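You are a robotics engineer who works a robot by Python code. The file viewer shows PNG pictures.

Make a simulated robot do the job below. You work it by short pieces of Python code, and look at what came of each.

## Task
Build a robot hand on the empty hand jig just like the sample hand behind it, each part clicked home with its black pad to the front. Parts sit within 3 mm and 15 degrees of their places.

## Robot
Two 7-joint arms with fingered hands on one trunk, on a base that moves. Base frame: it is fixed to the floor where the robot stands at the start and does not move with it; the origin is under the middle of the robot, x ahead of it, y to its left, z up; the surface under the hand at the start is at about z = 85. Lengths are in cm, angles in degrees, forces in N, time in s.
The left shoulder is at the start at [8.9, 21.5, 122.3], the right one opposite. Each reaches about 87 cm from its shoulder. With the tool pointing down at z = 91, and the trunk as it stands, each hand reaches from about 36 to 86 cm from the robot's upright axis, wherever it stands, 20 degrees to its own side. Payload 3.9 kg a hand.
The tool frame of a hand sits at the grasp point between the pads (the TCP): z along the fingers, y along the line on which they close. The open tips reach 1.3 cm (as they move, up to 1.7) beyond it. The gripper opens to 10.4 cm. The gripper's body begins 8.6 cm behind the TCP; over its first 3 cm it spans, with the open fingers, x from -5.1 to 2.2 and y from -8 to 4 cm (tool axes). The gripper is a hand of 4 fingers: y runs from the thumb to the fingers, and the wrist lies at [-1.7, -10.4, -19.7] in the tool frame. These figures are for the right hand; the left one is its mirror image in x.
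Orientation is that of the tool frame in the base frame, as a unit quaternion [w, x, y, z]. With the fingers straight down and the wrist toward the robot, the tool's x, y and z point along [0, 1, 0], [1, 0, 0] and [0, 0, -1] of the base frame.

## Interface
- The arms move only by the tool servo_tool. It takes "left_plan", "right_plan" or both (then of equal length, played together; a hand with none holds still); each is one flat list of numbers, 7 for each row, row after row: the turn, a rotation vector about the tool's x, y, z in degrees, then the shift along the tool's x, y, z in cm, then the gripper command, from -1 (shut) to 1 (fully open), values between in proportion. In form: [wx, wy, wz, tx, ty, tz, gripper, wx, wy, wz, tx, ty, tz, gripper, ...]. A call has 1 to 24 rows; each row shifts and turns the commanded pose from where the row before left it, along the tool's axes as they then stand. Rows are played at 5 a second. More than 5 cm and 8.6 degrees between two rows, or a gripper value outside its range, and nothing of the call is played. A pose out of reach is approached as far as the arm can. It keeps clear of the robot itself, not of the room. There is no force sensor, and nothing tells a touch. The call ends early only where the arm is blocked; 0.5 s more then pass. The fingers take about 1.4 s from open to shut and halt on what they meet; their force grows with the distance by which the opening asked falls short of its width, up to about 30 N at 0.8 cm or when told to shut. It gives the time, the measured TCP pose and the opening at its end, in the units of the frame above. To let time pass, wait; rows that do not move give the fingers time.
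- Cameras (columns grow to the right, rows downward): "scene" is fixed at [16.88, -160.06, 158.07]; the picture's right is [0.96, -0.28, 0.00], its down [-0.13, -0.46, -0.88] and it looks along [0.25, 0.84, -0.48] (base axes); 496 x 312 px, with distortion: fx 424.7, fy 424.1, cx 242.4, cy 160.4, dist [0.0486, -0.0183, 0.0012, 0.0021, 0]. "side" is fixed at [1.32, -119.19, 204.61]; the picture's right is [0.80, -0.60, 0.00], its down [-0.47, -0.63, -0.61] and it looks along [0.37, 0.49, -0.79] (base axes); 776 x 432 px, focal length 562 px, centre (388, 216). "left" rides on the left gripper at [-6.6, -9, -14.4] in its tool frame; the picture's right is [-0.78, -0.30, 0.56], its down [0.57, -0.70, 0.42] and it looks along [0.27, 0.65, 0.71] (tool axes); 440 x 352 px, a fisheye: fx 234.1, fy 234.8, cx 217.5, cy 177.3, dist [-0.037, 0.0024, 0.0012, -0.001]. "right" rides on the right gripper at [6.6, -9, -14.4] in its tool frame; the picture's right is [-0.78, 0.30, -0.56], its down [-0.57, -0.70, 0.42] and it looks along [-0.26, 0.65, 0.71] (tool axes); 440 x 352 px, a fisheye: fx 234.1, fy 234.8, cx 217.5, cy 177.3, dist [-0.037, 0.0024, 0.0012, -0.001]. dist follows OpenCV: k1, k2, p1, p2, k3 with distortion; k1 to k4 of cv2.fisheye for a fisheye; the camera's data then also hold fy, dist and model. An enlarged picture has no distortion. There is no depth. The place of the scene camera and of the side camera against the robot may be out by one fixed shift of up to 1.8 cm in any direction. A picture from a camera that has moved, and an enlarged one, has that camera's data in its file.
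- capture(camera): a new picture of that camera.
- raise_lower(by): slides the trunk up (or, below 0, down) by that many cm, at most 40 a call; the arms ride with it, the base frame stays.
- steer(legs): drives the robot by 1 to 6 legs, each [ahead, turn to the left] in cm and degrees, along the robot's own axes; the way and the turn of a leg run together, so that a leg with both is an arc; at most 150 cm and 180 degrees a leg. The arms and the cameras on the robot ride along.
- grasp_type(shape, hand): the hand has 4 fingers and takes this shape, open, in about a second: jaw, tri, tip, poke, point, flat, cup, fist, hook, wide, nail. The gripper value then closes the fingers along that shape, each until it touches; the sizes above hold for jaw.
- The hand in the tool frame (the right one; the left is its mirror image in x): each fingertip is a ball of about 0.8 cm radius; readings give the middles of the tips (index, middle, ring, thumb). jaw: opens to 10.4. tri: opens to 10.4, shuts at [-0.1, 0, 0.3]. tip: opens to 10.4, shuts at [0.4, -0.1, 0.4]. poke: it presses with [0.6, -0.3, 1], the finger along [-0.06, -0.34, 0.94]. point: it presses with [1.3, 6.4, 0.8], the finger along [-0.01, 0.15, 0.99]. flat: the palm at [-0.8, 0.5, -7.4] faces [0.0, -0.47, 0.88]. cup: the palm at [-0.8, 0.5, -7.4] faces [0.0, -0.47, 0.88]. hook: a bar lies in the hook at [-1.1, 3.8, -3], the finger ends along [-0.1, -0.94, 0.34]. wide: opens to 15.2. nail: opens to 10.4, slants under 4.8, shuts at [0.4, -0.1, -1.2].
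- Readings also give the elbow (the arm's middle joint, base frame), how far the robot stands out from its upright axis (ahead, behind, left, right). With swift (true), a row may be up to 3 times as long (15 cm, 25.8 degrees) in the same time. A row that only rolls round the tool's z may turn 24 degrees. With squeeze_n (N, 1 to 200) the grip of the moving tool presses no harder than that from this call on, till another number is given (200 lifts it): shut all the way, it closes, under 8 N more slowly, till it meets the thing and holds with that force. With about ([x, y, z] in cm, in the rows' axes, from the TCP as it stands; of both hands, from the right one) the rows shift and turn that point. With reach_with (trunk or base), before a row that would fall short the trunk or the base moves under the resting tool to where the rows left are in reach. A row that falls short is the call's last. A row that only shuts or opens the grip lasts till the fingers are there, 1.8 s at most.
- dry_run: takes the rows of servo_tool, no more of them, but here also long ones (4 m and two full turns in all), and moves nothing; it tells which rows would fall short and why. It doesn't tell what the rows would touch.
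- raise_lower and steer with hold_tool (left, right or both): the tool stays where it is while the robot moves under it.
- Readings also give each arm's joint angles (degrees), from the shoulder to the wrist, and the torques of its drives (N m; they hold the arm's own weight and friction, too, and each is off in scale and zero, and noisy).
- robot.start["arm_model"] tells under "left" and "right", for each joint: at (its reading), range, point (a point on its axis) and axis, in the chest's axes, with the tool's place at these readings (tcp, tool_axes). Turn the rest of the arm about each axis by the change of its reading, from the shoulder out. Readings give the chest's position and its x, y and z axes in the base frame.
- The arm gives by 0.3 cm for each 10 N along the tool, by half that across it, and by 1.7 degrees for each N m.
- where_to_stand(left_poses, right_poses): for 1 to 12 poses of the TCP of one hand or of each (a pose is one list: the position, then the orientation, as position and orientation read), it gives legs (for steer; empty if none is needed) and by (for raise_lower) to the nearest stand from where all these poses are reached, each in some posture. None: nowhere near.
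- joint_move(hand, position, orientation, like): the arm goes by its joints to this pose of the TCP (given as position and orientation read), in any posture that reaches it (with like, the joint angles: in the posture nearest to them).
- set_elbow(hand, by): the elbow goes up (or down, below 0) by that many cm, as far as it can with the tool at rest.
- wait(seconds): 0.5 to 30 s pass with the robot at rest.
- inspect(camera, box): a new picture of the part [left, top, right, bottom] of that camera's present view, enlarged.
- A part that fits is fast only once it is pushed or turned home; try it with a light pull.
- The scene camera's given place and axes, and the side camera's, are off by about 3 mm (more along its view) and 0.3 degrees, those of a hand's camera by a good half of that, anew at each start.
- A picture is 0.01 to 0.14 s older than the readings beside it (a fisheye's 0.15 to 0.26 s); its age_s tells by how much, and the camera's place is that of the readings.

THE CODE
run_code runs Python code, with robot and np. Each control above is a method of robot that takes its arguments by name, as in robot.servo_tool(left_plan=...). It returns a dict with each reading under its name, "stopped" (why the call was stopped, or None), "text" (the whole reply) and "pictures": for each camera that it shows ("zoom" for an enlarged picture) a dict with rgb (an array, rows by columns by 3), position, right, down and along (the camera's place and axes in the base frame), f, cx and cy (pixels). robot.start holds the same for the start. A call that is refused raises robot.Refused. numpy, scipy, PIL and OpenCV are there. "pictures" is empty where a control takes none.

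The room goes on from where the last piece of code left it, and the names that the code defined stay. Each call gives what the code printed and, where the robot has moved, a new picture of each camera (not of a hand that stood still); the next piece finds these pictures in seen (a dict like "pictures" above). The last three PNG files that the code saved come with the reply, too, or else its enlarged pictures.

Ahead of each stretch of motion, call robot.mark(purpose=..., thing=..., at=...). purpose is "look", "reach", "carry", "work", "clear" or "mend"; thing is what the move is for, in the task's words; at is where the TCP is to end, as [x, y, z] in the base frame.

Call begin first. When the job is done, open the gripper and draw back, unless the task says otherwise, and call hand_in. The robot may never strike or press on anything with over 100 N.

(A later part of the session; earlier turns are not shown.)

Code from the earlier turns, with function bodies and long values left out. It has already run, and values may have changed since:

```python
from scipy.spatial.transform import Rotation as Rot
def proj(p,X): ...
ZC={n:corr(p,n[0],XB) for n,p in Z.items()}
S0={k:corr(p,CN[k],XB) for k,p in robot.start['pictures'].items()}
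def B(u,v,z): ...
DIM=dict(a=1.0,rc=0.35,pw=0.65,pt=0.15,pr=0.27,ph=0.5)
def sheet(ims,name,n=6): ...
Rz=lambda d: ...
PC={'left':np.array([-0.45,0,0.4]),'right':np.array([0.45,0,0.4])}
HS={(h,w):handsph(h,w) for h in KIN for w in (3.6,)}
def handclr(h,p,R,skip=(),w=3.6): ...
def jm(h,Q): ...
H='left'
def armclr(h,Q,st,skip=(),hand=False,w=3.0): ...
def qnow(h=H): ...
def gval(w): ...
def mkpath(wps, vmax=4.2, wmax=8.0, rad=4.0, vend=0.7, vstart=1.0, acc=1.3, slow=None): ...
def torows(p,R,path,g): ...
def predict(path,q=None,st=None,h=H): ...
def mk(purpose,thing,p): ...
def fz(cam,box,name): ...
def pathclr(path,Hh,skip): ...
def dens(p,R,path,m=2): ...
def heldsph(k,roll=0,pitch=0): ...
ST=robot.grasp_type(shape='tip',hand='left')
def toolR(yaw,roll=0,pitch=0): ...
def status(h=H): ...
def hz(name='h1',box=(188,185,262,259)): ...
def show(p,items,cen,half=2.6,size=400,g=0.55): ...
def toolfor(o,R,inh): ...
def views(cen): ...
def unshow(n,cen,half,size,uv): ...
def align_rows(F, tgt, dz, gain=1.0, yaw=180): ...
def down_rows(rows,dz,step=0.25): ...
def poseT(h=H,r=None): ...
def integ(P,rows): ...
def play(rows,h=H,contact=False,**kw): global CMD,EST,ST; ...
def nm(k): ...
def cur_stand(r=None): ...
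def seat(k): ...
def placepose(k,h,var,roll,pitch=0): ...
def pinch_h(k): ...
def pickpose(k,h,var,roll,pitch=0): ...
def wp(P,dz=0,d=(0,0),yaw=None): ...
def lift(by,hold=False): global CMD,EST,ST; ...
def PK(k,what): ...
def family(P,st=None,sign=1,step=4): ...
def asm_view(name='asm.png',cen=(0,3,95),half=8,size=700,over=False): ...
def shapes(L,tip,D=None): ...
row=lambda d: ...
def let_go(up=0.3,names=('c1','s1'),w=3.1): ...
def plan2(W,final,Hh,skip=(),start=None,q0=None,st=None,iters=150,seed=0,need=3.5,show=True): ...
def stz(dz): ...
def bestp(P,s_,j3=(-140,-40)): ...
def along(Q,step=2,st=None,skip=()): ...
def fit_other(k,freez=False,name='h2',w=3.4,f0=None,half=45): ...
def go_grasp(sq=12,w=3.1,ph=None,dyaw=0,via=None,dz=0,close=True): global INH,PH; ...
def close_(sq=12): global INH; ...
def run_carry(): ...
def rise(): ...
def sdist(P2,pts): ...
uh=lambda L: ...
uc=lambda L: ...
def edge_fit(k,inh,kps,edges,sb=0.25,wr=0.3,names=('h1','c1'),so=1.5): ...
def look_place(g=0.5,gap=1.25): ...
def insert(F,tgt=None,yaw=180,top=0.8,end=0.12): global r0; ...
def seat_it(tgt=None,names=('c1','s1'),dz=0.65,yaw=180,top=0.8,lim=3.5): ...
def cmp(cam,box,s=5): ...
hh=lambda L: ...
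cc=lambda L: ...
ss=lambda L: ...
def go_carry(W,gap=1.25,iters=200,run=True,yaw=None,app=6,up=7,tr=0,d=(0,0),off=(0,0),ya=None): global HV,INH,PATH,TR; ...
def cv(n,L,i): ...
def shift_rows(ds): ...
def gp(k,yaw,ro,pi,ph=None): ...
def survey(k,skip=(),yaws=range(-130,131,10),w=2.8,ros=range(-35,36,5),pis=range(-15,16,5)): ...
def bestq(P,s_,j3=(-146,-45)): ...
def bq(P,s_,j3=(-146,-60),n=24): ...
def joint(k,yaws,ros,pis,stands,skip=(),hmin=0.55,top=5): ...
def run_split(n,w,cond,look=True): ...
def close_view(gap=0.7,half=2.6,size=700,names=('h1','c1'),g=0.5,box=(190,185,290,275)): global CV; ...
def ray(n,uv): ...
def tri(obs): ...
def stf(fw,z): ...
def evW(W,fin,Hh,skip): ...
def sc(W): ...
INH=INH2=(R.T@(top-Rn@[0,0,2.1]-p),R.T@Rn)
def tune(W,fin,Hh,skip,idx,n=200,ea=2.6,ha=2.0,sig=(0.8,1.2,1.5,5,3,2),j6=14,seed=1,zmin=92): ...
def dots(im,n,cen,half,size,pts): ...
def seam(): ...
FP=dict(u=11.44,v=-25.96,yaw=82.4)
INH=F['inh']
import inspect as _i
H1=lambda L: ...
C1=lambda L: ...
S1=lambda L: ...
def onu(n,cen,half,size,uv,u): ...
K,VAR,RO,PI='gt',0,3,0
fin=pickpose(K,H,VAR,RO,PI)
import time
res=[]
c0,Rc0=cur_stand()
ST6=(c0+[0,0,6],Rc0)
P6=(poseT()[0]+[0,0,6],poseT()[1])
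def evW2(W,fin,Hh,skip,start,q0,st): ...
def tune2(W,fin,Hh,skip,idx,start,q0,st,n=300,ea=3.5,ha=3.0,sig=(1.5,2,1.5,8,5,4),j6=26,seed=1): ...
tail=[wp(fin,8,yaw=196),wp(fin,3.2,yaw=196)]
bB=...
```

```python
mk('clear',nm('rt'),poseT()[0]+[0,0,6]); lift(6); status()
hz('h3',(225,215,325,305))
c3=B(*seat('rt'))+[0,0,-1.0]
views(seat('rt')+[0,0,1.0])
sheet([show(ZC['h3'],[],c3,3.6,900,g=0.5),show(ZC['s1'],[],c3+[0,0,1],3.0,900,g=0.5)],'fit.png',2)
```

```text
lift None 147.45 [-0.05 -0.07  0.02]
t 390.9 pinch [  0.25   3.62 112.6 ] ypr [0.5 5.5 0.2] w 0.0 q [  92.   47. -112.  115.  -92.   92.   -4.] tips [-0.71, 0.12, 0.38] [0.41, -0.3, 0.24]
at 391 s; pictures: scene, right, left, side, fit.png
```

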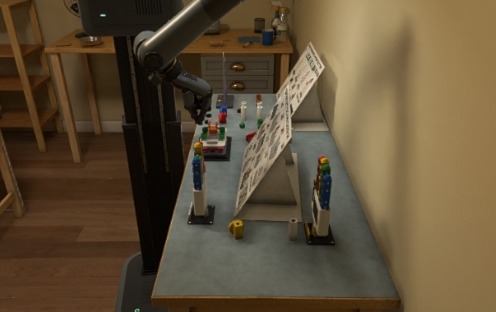

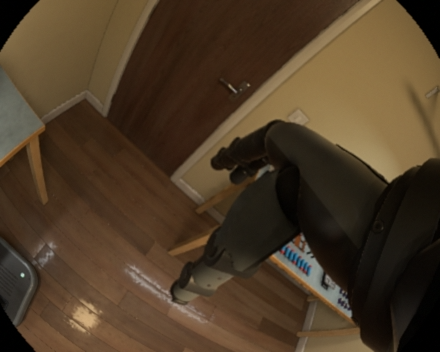

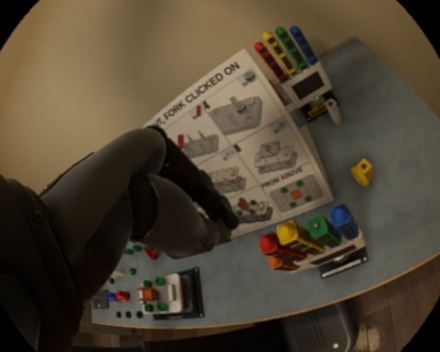

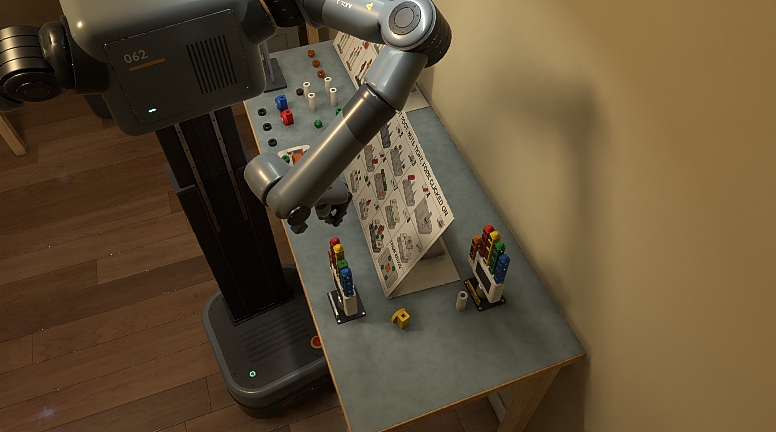

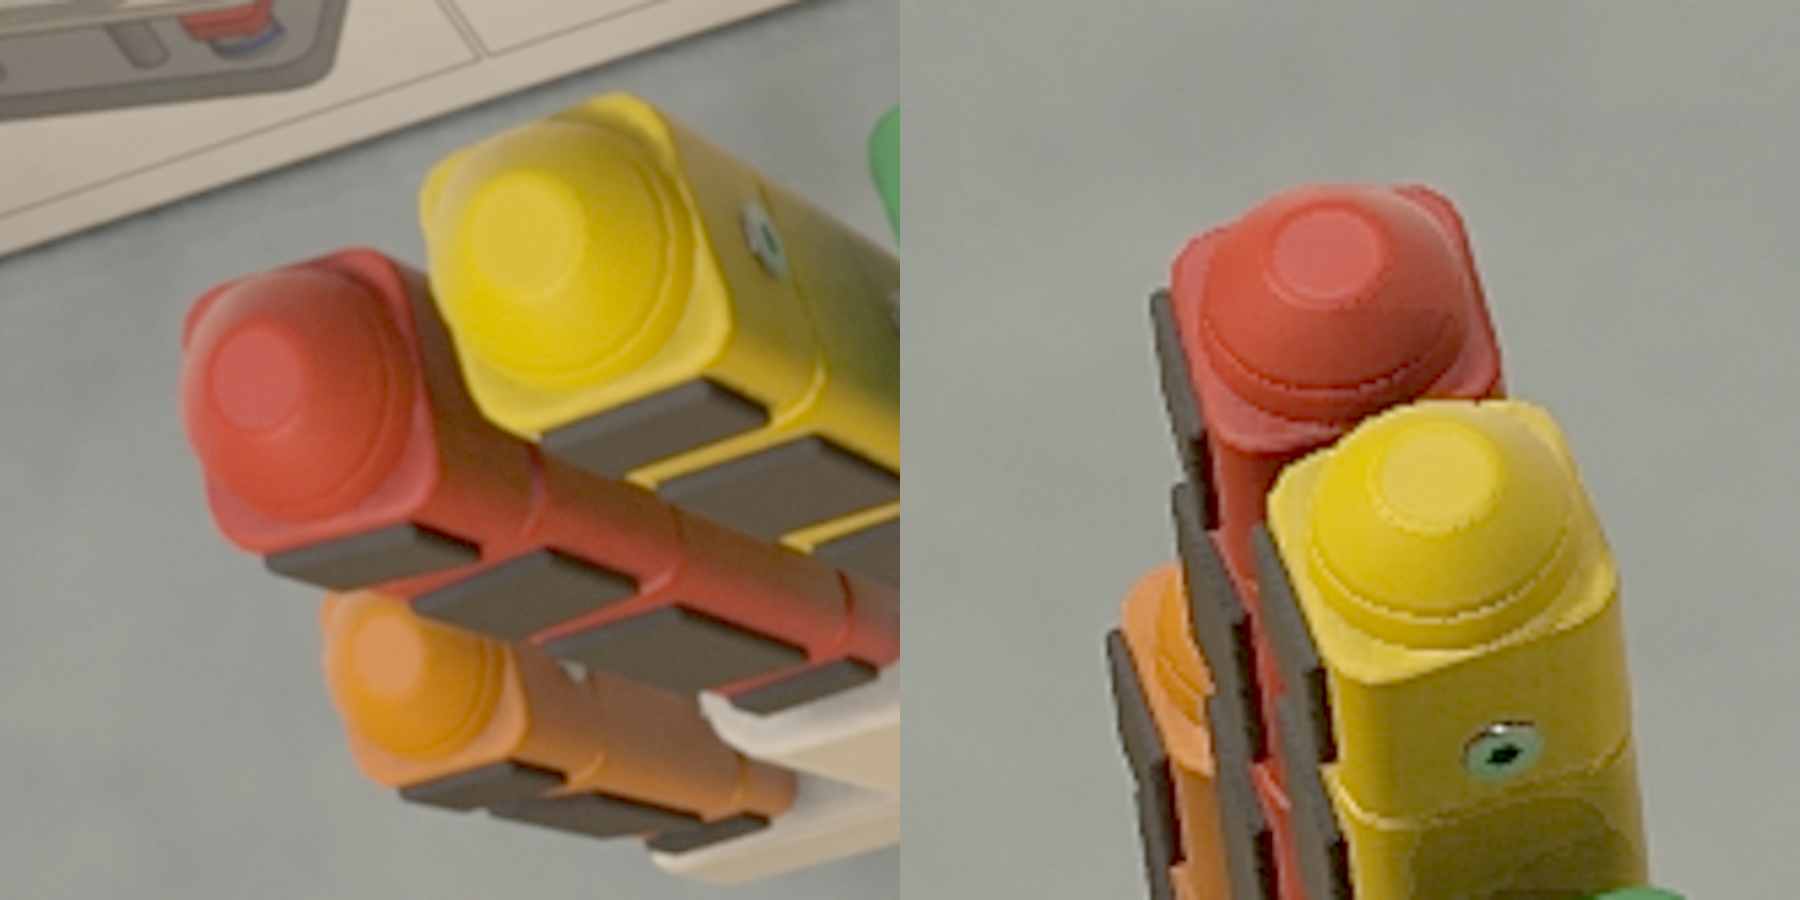

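```python
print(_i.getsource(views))
def zoomfix(name,cam,box):
    r=robot.inspect(camera=cam,box=box); return r['pictures']['zoom']
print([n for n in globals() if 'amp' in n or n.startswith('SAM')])
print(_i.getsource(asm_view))
```

```text
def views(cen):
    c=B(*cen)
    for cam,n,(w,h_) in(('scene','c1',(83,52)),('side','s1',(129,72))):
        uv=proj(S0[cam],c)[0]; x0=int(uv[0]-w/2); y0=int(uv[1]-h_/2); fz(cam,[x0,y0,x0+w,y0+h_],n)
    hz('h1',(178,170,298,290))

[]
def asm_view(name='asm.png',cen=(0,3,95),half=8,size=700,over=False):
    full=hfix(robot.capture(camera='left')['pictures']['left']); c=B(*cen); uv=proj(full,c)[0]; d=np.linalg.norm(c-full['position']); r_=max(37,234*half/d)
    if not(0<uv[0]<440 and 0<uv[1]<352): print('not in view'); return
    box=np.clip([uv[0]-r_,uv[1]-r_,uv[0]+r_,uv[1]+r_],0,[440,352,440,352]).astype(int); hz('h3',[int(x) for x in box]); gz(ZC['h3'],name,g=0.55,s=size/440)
at 391 s; pictures: none, as the robot has not moved
```

```python
sc_=robot.capture(camera='scene')['pictures']['scene']; sd_=robot.capture(camera='side')['pictures']['side']
ZC['_c']=dict(sc_); ZC['_s']=dict(sd_)
X,_=tri([('_c',np.array([323,160.])),('_s',np.array([493,235.]))]); print(X)
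SAMC=np.array(X)
def fixpair(cen,tag):
    c=B(*cen)
    for cam,n,(w,h_) in(('scene','c'+tag,(83,52)),('side','s'+tag,(129,72))):
        uv=proj(S0[cam],c)[0]; x0=int(uv[0]-w/2); y0=int(uv[1]-h_/2); fz(cam,[x0,y0,x0+w,y0+h_],n)
fixpair(SAMC-[0,0,1.5],'S'); fixpair([0,1.2,105],'M')
cS=B(*(SAMC-[0,0,1.5])); cM=B(0,1.2,105.5)
sheet([show(ZC['cM'],[],cM,5.5,800,g=0.6),show(ZC['sM'],[],cM,5.5,800,g=0.6),show(ZC['cS'],[],cS,5.5,800,g=0.6),show(ZC['sS'],[],cS,5.5,800,g=0.6)],'fit.png',2)
```

```text
[ 31.85  -6.46 106.97]
at 393 s; pictures: fit.png
```

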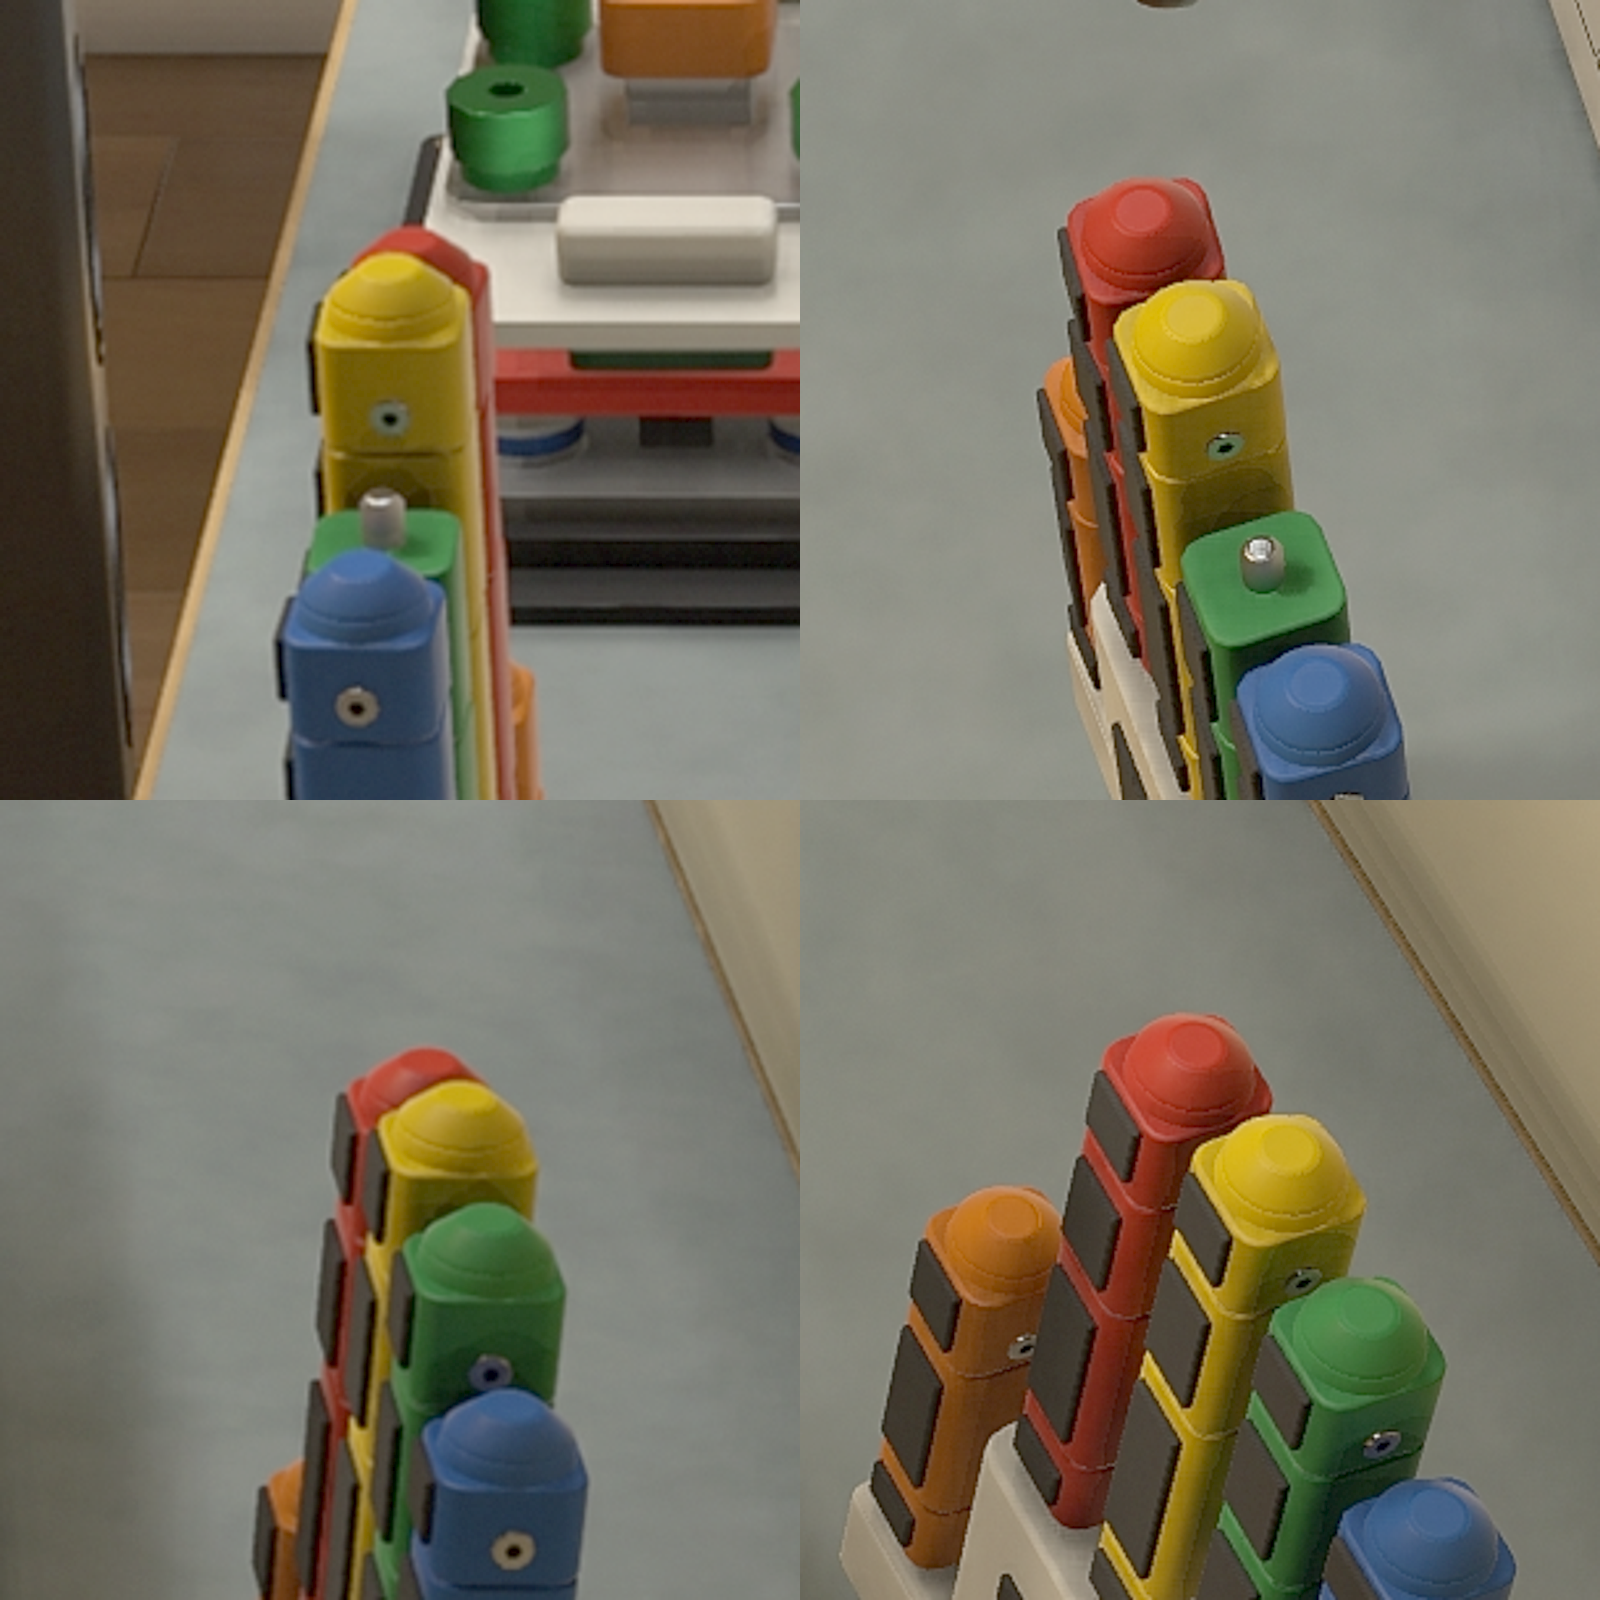

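```python
def T2(tag,cen,pc,ps,oy):
    a=unshow('c'+tag,cen,5.5,800,(pc[0],pc[1]-oy)); b=unshow('s'+tag,cen,5.5,800,(ps[0]-800,ps[1]-oy)); X,r=tri([('c'+tag,a),('s'+tag,b)]); return np.round(X,2),np.round(np.abs(r).max(),1)
for n,pc,ps in (('r',(412,241),(1143,209)),('y',(391,267),(1194,319)),('b',(360,564),(1316,686))): print('mine',n,T2('M',cM,pc,ps,0))
for n,pc,ps in (('r',(426,1061),(1194,1046)),('y',(462,1095),(1286,1152)),('g',(487,1217),(1371,1313)),('b',(512,1404),(1439,1517))): print('sample',n,T2('S',cS,pc,ps,800))
```

```text
mine r (array([  0.01,   3.71, 106.71]), np.float64(0.6))
mine y (array([  0.02,   1.1 , 107.58]), np.float64(0.2))
mine b (array([  0.02,  -3.87, 105.68]), np.float64(0.4))
sample r (array([ 32.36,  -4.85, 106.78]), np.float64(0.3))
sample y (array([ 32.35,  -7.4 , 107.6 ]), np.float64(0.6))
sample g (array([ 32.35,  -9.93, 107.16]), np.float64(0.6))
sample b (array([ 32.38, -12.38, 105.72]), np.float64(0.5))
at 393 s; pictures: none, as the robot has not moved
```

```python
K,VAR,RO,PI='gt',0,3,0
W=bB[5].copy(); W[0,0]=-3
path,Q,ok,e,hc,full=evW(W,fin,HS[(H,3.6)],(K,'table'))
print(ok,len(path),e.min().round(1),hc.round(1)[::3],jm(H,Q).min().round(0),Q[:,5].min().round(0),Q[:,3].max().round(0)); print(np.round(Q[::6]).astype(int).tolist())
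PATH=path
rows=torows(*poseT(),PATH,gval(3.4))
print(robot.dry_run(left_plan=[float(x) for x in rows[:24].ravel()])['text'][:500])
```

```text
True 29 4.3 [4.8 5.  5.5 5.9 6.2 6.5 6.4 6.6 7.8 7.8 7.8 5.3 4.  4.9 6.1 7.8 7.8 7.8 4.7 3.7 2.8] 13.0 27.0 129.0
[[92, 47, -111, 115, -91, 92, -3], [89, 49, -109, 112, -82, 91, 8], [84, 54, -108, 112, -71, 86, 23], [80, 63, -107, 116, -65, 76, 37], [69, 80, -112, 123, -64, 59, 40], [53, 96, -118, 126, -56, 42, 27], [30, 104, -121, 127, -21, 28, -12], [11, 108, -128, 128, 22, 33, -57], [-2, 95, -133, 117, 50, 48, -73], [-14, 71, -126, 90, 69, 62, -70], [-16, 60, -124, 76, 71, 62, -64]]
every row is in reach
left fingertips at the last pose, as now bent (base frame): [[57.2, -11.2, 103.0], [58.5, -12.9, 107.9], [58.8, -14.7, 108.8], [58.1, -12.3, 103.0]]
at 395 s; pictures: scene, side
```

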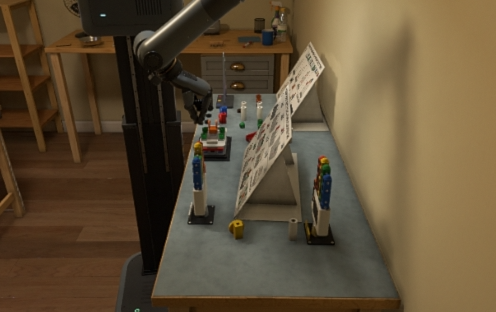

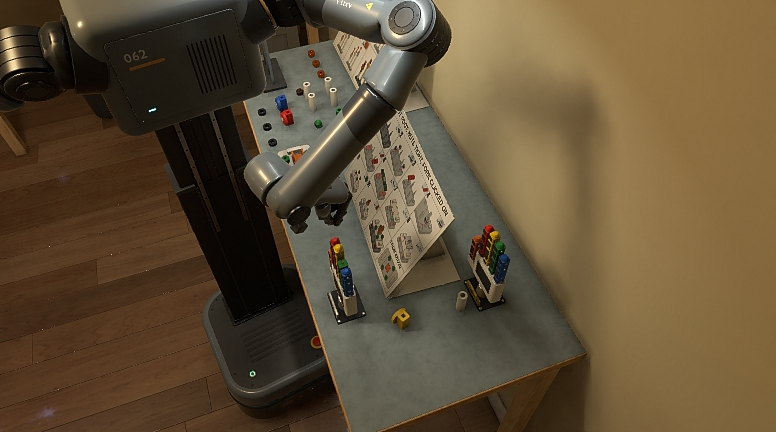

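```python
run_split(23,3.4,lambda q:q[5]>15)
```

```text
[  -4.  104. -123.  124.   35.   39.  -66.]
t 401.8 pinch [10.92 62.2  88.99] ypr [-163.7    2.9   -0.1] w 3.16 q [ -20.   69. -117.   85.   65.   58.  -66.] tips [-0.89, 2.36, 0.46] [0.03, -2.48, 0.34]
seen at [  11.27   62.17 -162.97] map [  11.01   62.21 -167.7 ] cost 310
at 402 s; pictures: scene, left, side, fit.png
```

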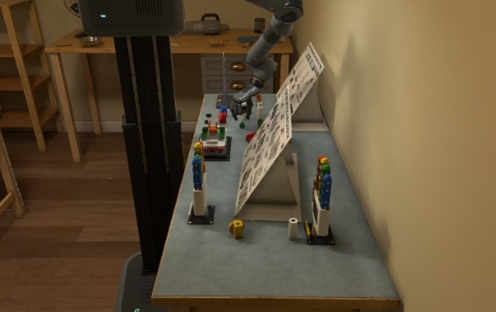

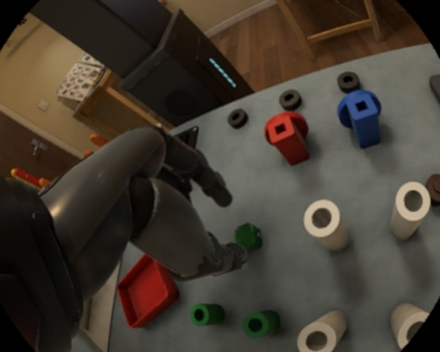

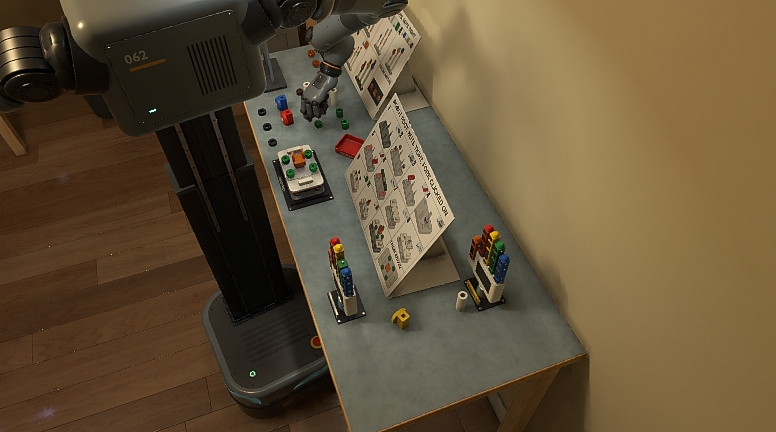

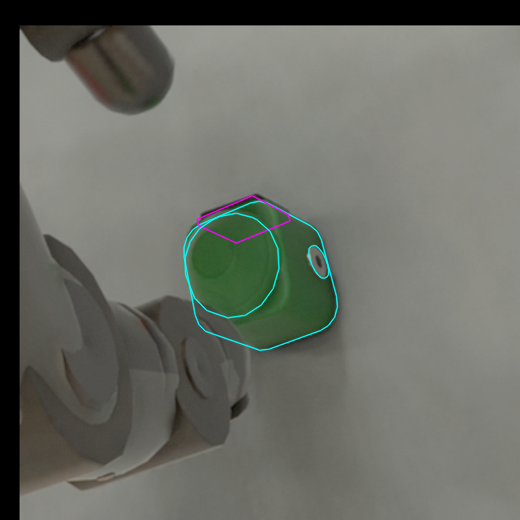

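```python
print(FP, pinch_h('gt'))
go_grasp(dyaw=4)
```

```text
{'u': np.float64(11.273850743107683), 'v': np.float64(62.16849543926517), 'yaw': np.float64(-162.9652799708452)} 1.02
rows 3 ik True arm 6.8 board2 self 19.7 hand 2.8 gA @2 jm 30 q [ -21.   62. -116.   75.   67.   61.  -60.]
t 404.1 pinch [11.19 62.17 85.87] ypr [-158.9    3.     0. ] w 1.63 q [ -22.   62. -115.   76.   67.   61.  -60.] tips [-0.81, 1.55, 0.35] [0.19, -1.58, 0.38]
in hand: shift [ 0.06 -0.23 -0.06] yaw,tilt [-163.7   -3.4    2.5] was [-163.    0.   -0.] cost 172
at 404 s; pictures: scene, left, side, fit.png
```

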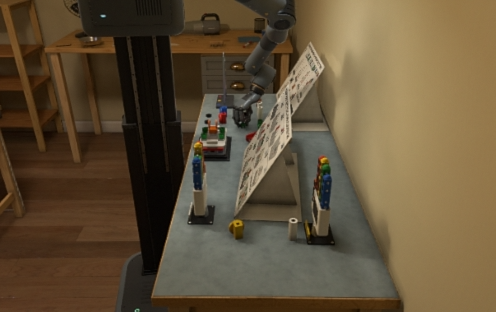

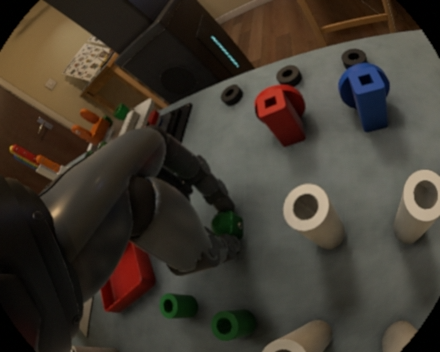

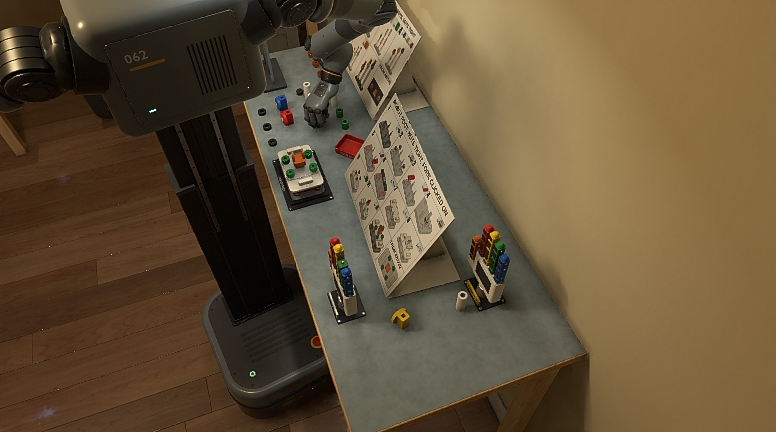

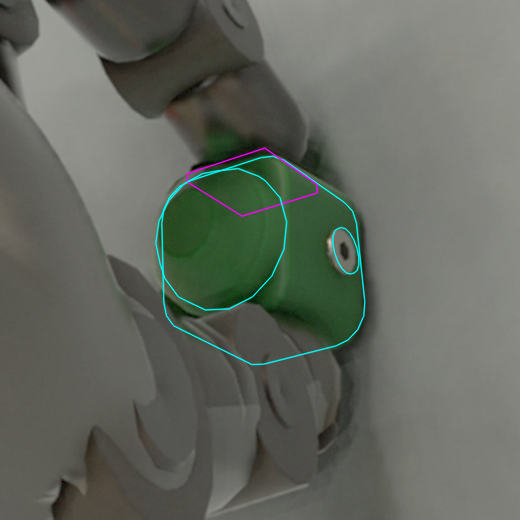

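```python
INH_g=INH; print(np.round(INH[0],2),np.round(INH2[0],2))
# mean of the nominal grasp and the fitted one
dR=Rot.from_matrix(INH[1].T@INH2[1]).as_rotvec()
INH=(0.5*(INH[0]+INH2[0]),INH[1]@Rot.from_rotvec(0.4*dR).as_matrix())
TR=6; HV=toolfor(seat(K)+[0,-0.15,2.0+TR],Rz(180),INH); print(np.round(wp(HV,0,yaw=180),1))
Hh=heldsph(K,RO,PI)
h_=wp(HV,0,yaw=180)
W=[wp(poseT(),7,yaw=200),[9,57,102,188,2,-6],[8,41,102,168,14,-8],[5,28,102,160,15,-8],[2,12,110,172,5,0],h_+[0,2,1.5,0,0,0],h_]
bC=tune2(W,HV,Hh,(K,'table'),[1,2,3,4],poseT(),qnow(),cur_stand(),n=400,j6=24)
```

```text
[-0.45 -0.18  1.39] [-0.22 -0.1   1.45]
[ -0.   -1.3 113.7 184.4   1.6  -0.9]
score 1.37 rows 20 jm 13 [1.33 1.26 1.34 1.28 1.19 3.54 1.2 ]
[[11, 62, 93, 201, 3, 0], [9, 55, 101, 190, 3, -6], [11, 40, 106, 166, 14, -7], [4, 28, 103, 160, 11, -16], [6, 11, 108, 172, 2, -4], [0, 1, 115, 184, 2, -1], [0, -1, 114, 184, 2, -1]]
[[-22, 63, -115, 77, 67, 61, -60], [-17, 84, -119, 103, 59, 56, -69], [-4, 108, -121, 125, 33, 41, -61], [4, 113, -107, 131, 3, 34, -30], [18, 104, -97, 128, -18, 30, 15], [39, 100, -92, 124, -41, 29, 67], [58, 91, -91, 122, -58, 30, 109], [59, 88, -91, 118, -58, 30, 111]] [ 59.  88. -91. 118. -58.  30. 111.]
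at 404 s; pictures: none, as the robot has not moved
```

```python
PATH=bC[1]; print(bC[4].round(1)); along(bC[2])
print(np.round([p+R@PC[H] for p,R in PATH],1).tolist())
rows=torows(*poseT(),PATH,-1); print(robot.dry_run(left_plan=[float(x) for x in rows.ravel()])['text'][:200])
print('hover clr',pathclr([(HV[0]-[0,0,z],HV[1]) for z in (0,2,4,5,6)],Hh,(K,'pin_g','col_g')))
```

```text
[3.3 3.5 4.1 4.9 5.9 7.3 7.8 7.8 7.8 7.8 7.8 7.8 7.8 7.8 7.  6.1 5.8 5.7 5.6 5.  5.1 5.3 5.7 6.1 6.9 7.7 7.8 7.8 6.7 5.5 5.2 4.3 3.8 4.4 4.7 5.7 5.7
 5.7 5.5 5.3 5.3 5.3 5.3]
6.8bo 6.8bo 6.8bo 6.8bo 6.8bo 6.8bo 6.8bo 6.8bo 6.3bo 5.7bo 5.2bo 5.0bo 4.8bo 5.3bo 6.4bo 6.8bo 6.8bo 6.8bo 6.8bo 6.8bo 6.8bo 6.8bo
[[11.2, 62.2, 87.3], [11.2, 62.1, 90.4], [10.7, 60.7, 94.6], [9.8, 57.8, 98.1], [9.4, 54.3, 100.9], [9.6, 50.2, 102.8], [10.3, 45.8, 104.1], [10.4, 41.4, 104.9], [9.3, 37.2, 104.9], [7.0, 33.3, 104.1], [5.0, 29.4, 103.5], [4.2, 25.2, 103.7], [4.6, 20.7, 104.7], [5.2, 16.3, 106.0], [5.3, 12.0, 107.5], [4.4, 8.2, 109.5], [2.5, 4.8, 112.1], [0.5, 1.6, 114.5], [-0.0, -0.4, 114.4], [-0.0, -1.3, 113.7]]
every row is in reach
left fingertips at the last pose, as now bent (base frame): [[31.4, -62.0, 114.0], [33.4, -63.8, 119.5], [33.8, -65.6, 120.4], [34.5, -63.0, 114.1]]
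hover clr (array([5.26, 3.41, 1.76, 1.18, 0.73]), ['pin_y', 'pin_y', 'pin_y', 'pin_y', 'col_y'])
at 404 s; pictures: scene, side
```

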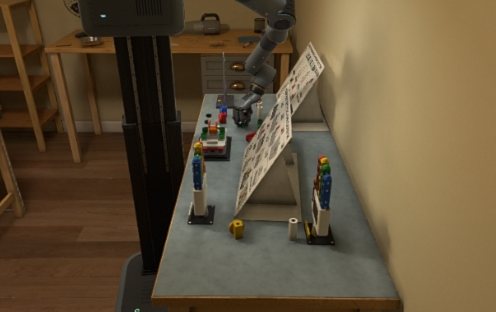

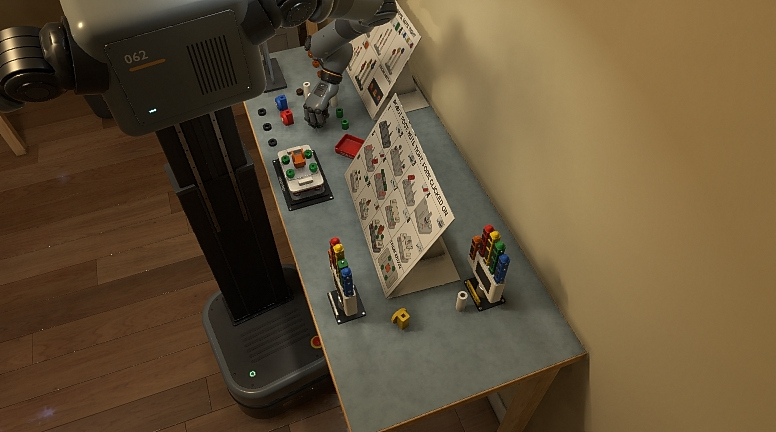

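```python
mk('carry',nm(K),HV[0]-[0,0,2.0+TR]); play(torows(*poseT(),PATH,-1)); status()
err=np.linalg.norm(poseT()[0]-HV[0])
if err<0.3 and ST['left_gripper_width']>1.3 and qnow()[5]>10:
    lift(-TR); status()
    close_view(2.0,3.0,660,('h1','c1','s1'),box=(185,180,295,280))
else: print('check',err)
```

```text
t 408.7 pinch [ -0.07  -1.34 113.81] ypr [-175.7    1.8   -0.9] w 1.62 q [ 58.  88. -90. 118. -58.  30. 110.] tips [-0.81, 1.55, 0.35] [0.11, -1.67, 0.26]
lift None 141.64 [0.02 0.17 0.1 ]
t 410.0 pinch [ -0.06  -1.24 107.87] ypr [-175.7    1.8   -0.9] w 1.62 q [ 60.  88. -92. 118. -58.  29. 110.] tips [-0.81, 1.55, 0.35] [0.11, -1.67, 0.26]
at 410 s; pictures: scene, right, left, side, fit.png
```

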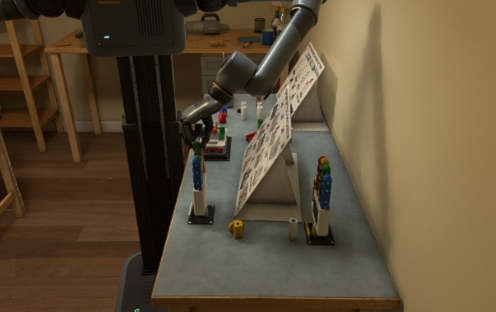

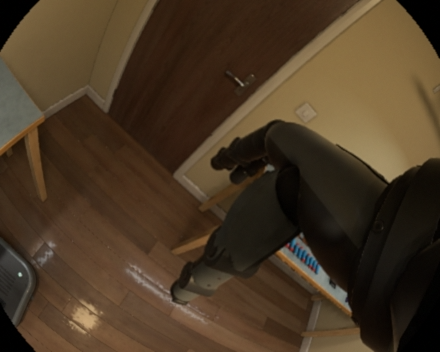

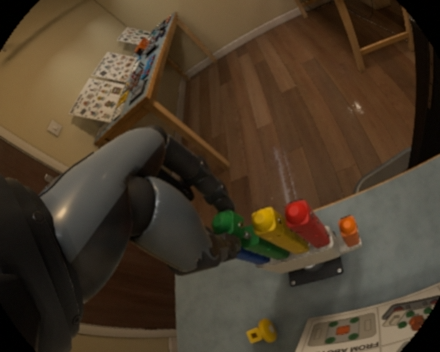

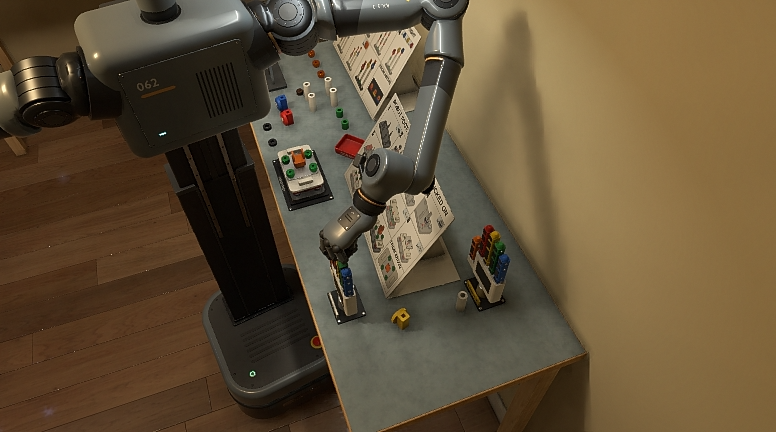

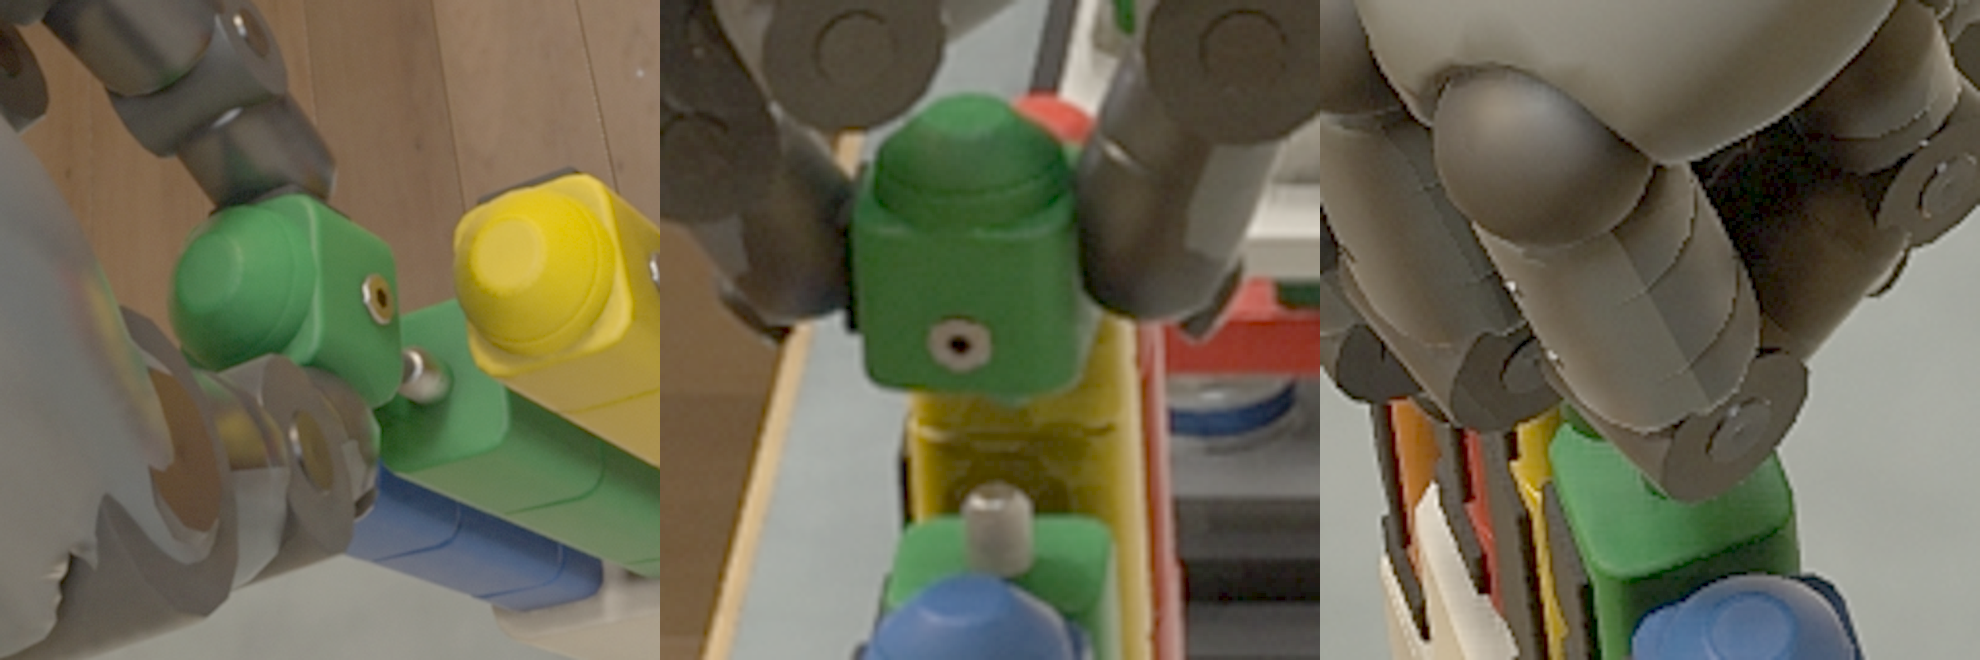

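```python
close_view(1.6,2.4,1000,('h1','c1'),box=(195,190,290,280))
```

```text
at 410 s; pictures: fit.png
```

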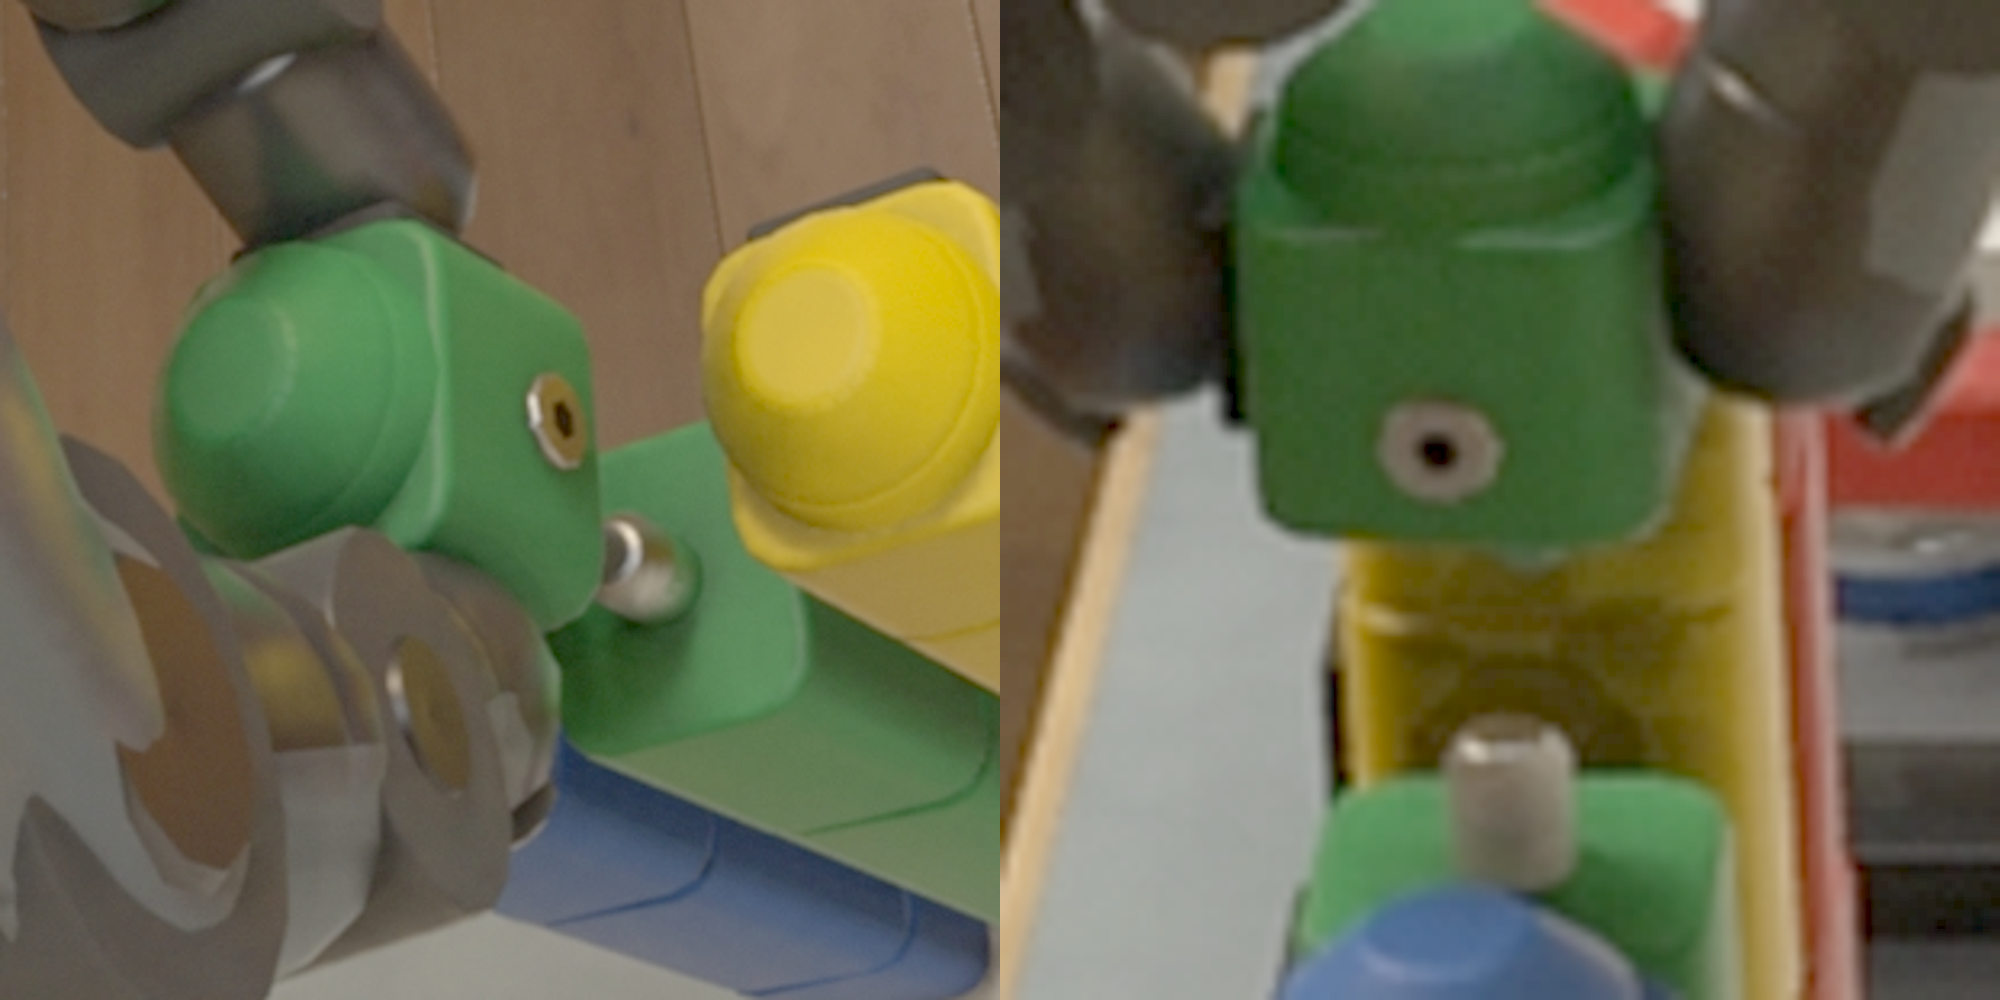

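```python
H1=lambda L: cv('h1',L,0); C1=lambda L: cv('c1',L,1)
pin=B(*(seat('gt')+[0,0,DIM['ph']]))
kps=[('h1',PK(K,'top'),H1([(232,365)])[0]),('h1',PK(K,'rivL'),H1([(563,420)])[0]),('c1',PK(K,'rivR'),C1([(1438,453)])[0]),('c1',PK(K,'top'),C1([(1458,12)])[0]),
     ('h1',B(0.02,1.2,107.53),H1([(803,335)])[0]),('h1',pin,H1([(612,553)])[0]),('c1',pin,C1([(1510,742)])[0]),('c1',B(0.02,-3.8,105.66),C1([(1455,925)])[0])]
edges=[('h1',None,'body',H1([(440,230),(500,268),(565,312),(596,400),(602,500),(600,585),(565,625)])),
       ('c1',None,'body',C1([(1240,250),(1250,400),(1257,480),(1350,538),(1450,543),(1600,541),(1700,420),(1677,495)])),
       ('h1','gm','body',H1([(620,448),(690,425),(610,762),(790,836)])),
       ('c1','gm','body',C1([(1400,778),(1650,775),(1318,850),(1732,850)]))]
print(tri([('h1',H1([(612,553)])[0]),('c1',C1([(1510,742)])[0])]),tri([('h1',H1([(232,365)])[0]),('c1',C1([(1458,12)])[0])]))
F=edge_fit(K,INH,kps,edges)
```

```text
(array([  0.  ,  -1.24, 105.28]), [array([-0.1, -0.2]), array([0.2, 0.1])]) (array([ -0.03,  -1.33, 109.23]), [array([0.1, 0.4]), array([-0., -0.])])
part-seat [-0.04 -0.16  2.21] yaw,tilt u,v [178.    0.2   2.1] bias [0.04 0.09 0.09] px [-0.6 -0.2  0.   0.   1.9  0.7] cost 15.4 res [-0.2, -0.0, 0.8, 1.0, 0.9, 0.2, -0.3, -1.4, -0.4, -0.3, 0.7, 0.3, -0.0, -0.4, -0.7, -0.2, 0.1, 0.4, -0.1, 0.2, -1.0, 0.8, 0.8, 0.3, 0.1, -0.2, -0.7, -0.3, -0.4, 0.5, 0.6, -0.5, 0.3, -0.7, 0.7, 0.2, 0.5, 0.5, -0.7]
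at 410 s; pictures: fit.png
```

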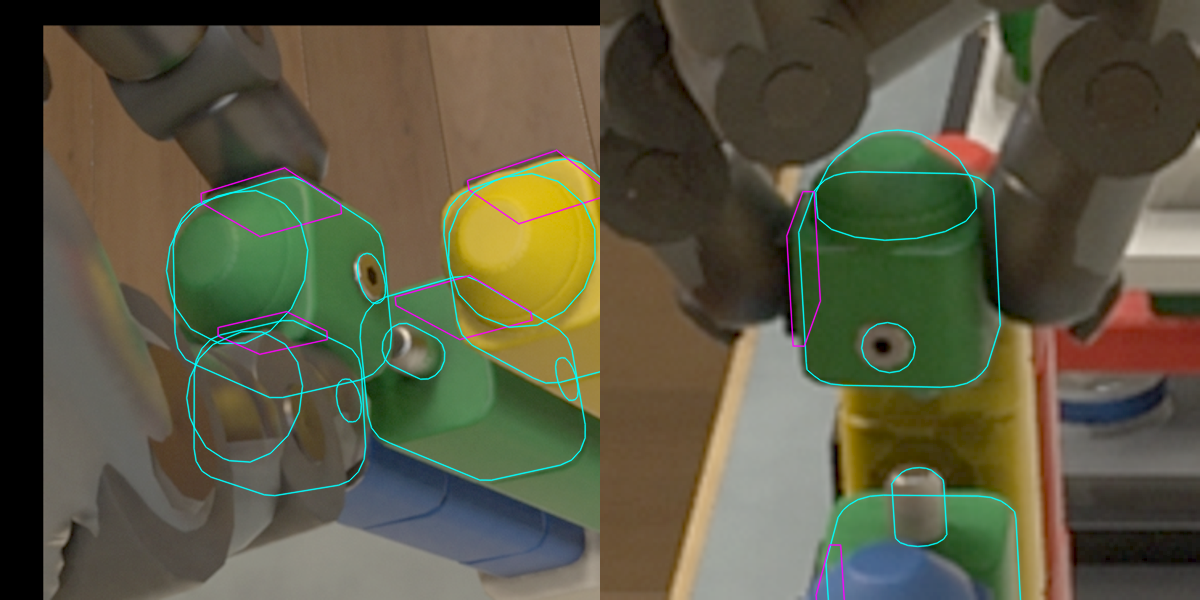

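```python
tgt=seat(K)+[-0.01,0.01,0]
mk('carry',nm(K),poseT()[0]+tgt-F['o'])
a=align_rows(F,tgt,0.8); p,R=poseT()
print('hand at seat',handclr(H,*integ((p,R),np.r_[a,down_rows(a,1.6)]),skip=('pin_g','col_g',K),w=2.2))
play(a,contact=True); status(); INH=F['inh']
close_view(0.9,2.4,1000,('h1','c1'),box=(195,190,290,280))
```

```text
hand at seat (np.float64(0.6617447757586987), 'col_y')
t 410.8 pinch [ -0.04  -1.11 106.46] ypr [-173.6   -0.2   -0.6] w 1.62 q [ 60.  86. -94. 116. -59.  29. 113.] tips [-0.81, 1.55, 0.35] [0.11, -1.67, 0.26]
at 411 s; pictures: scene, left, side, fit.png
```

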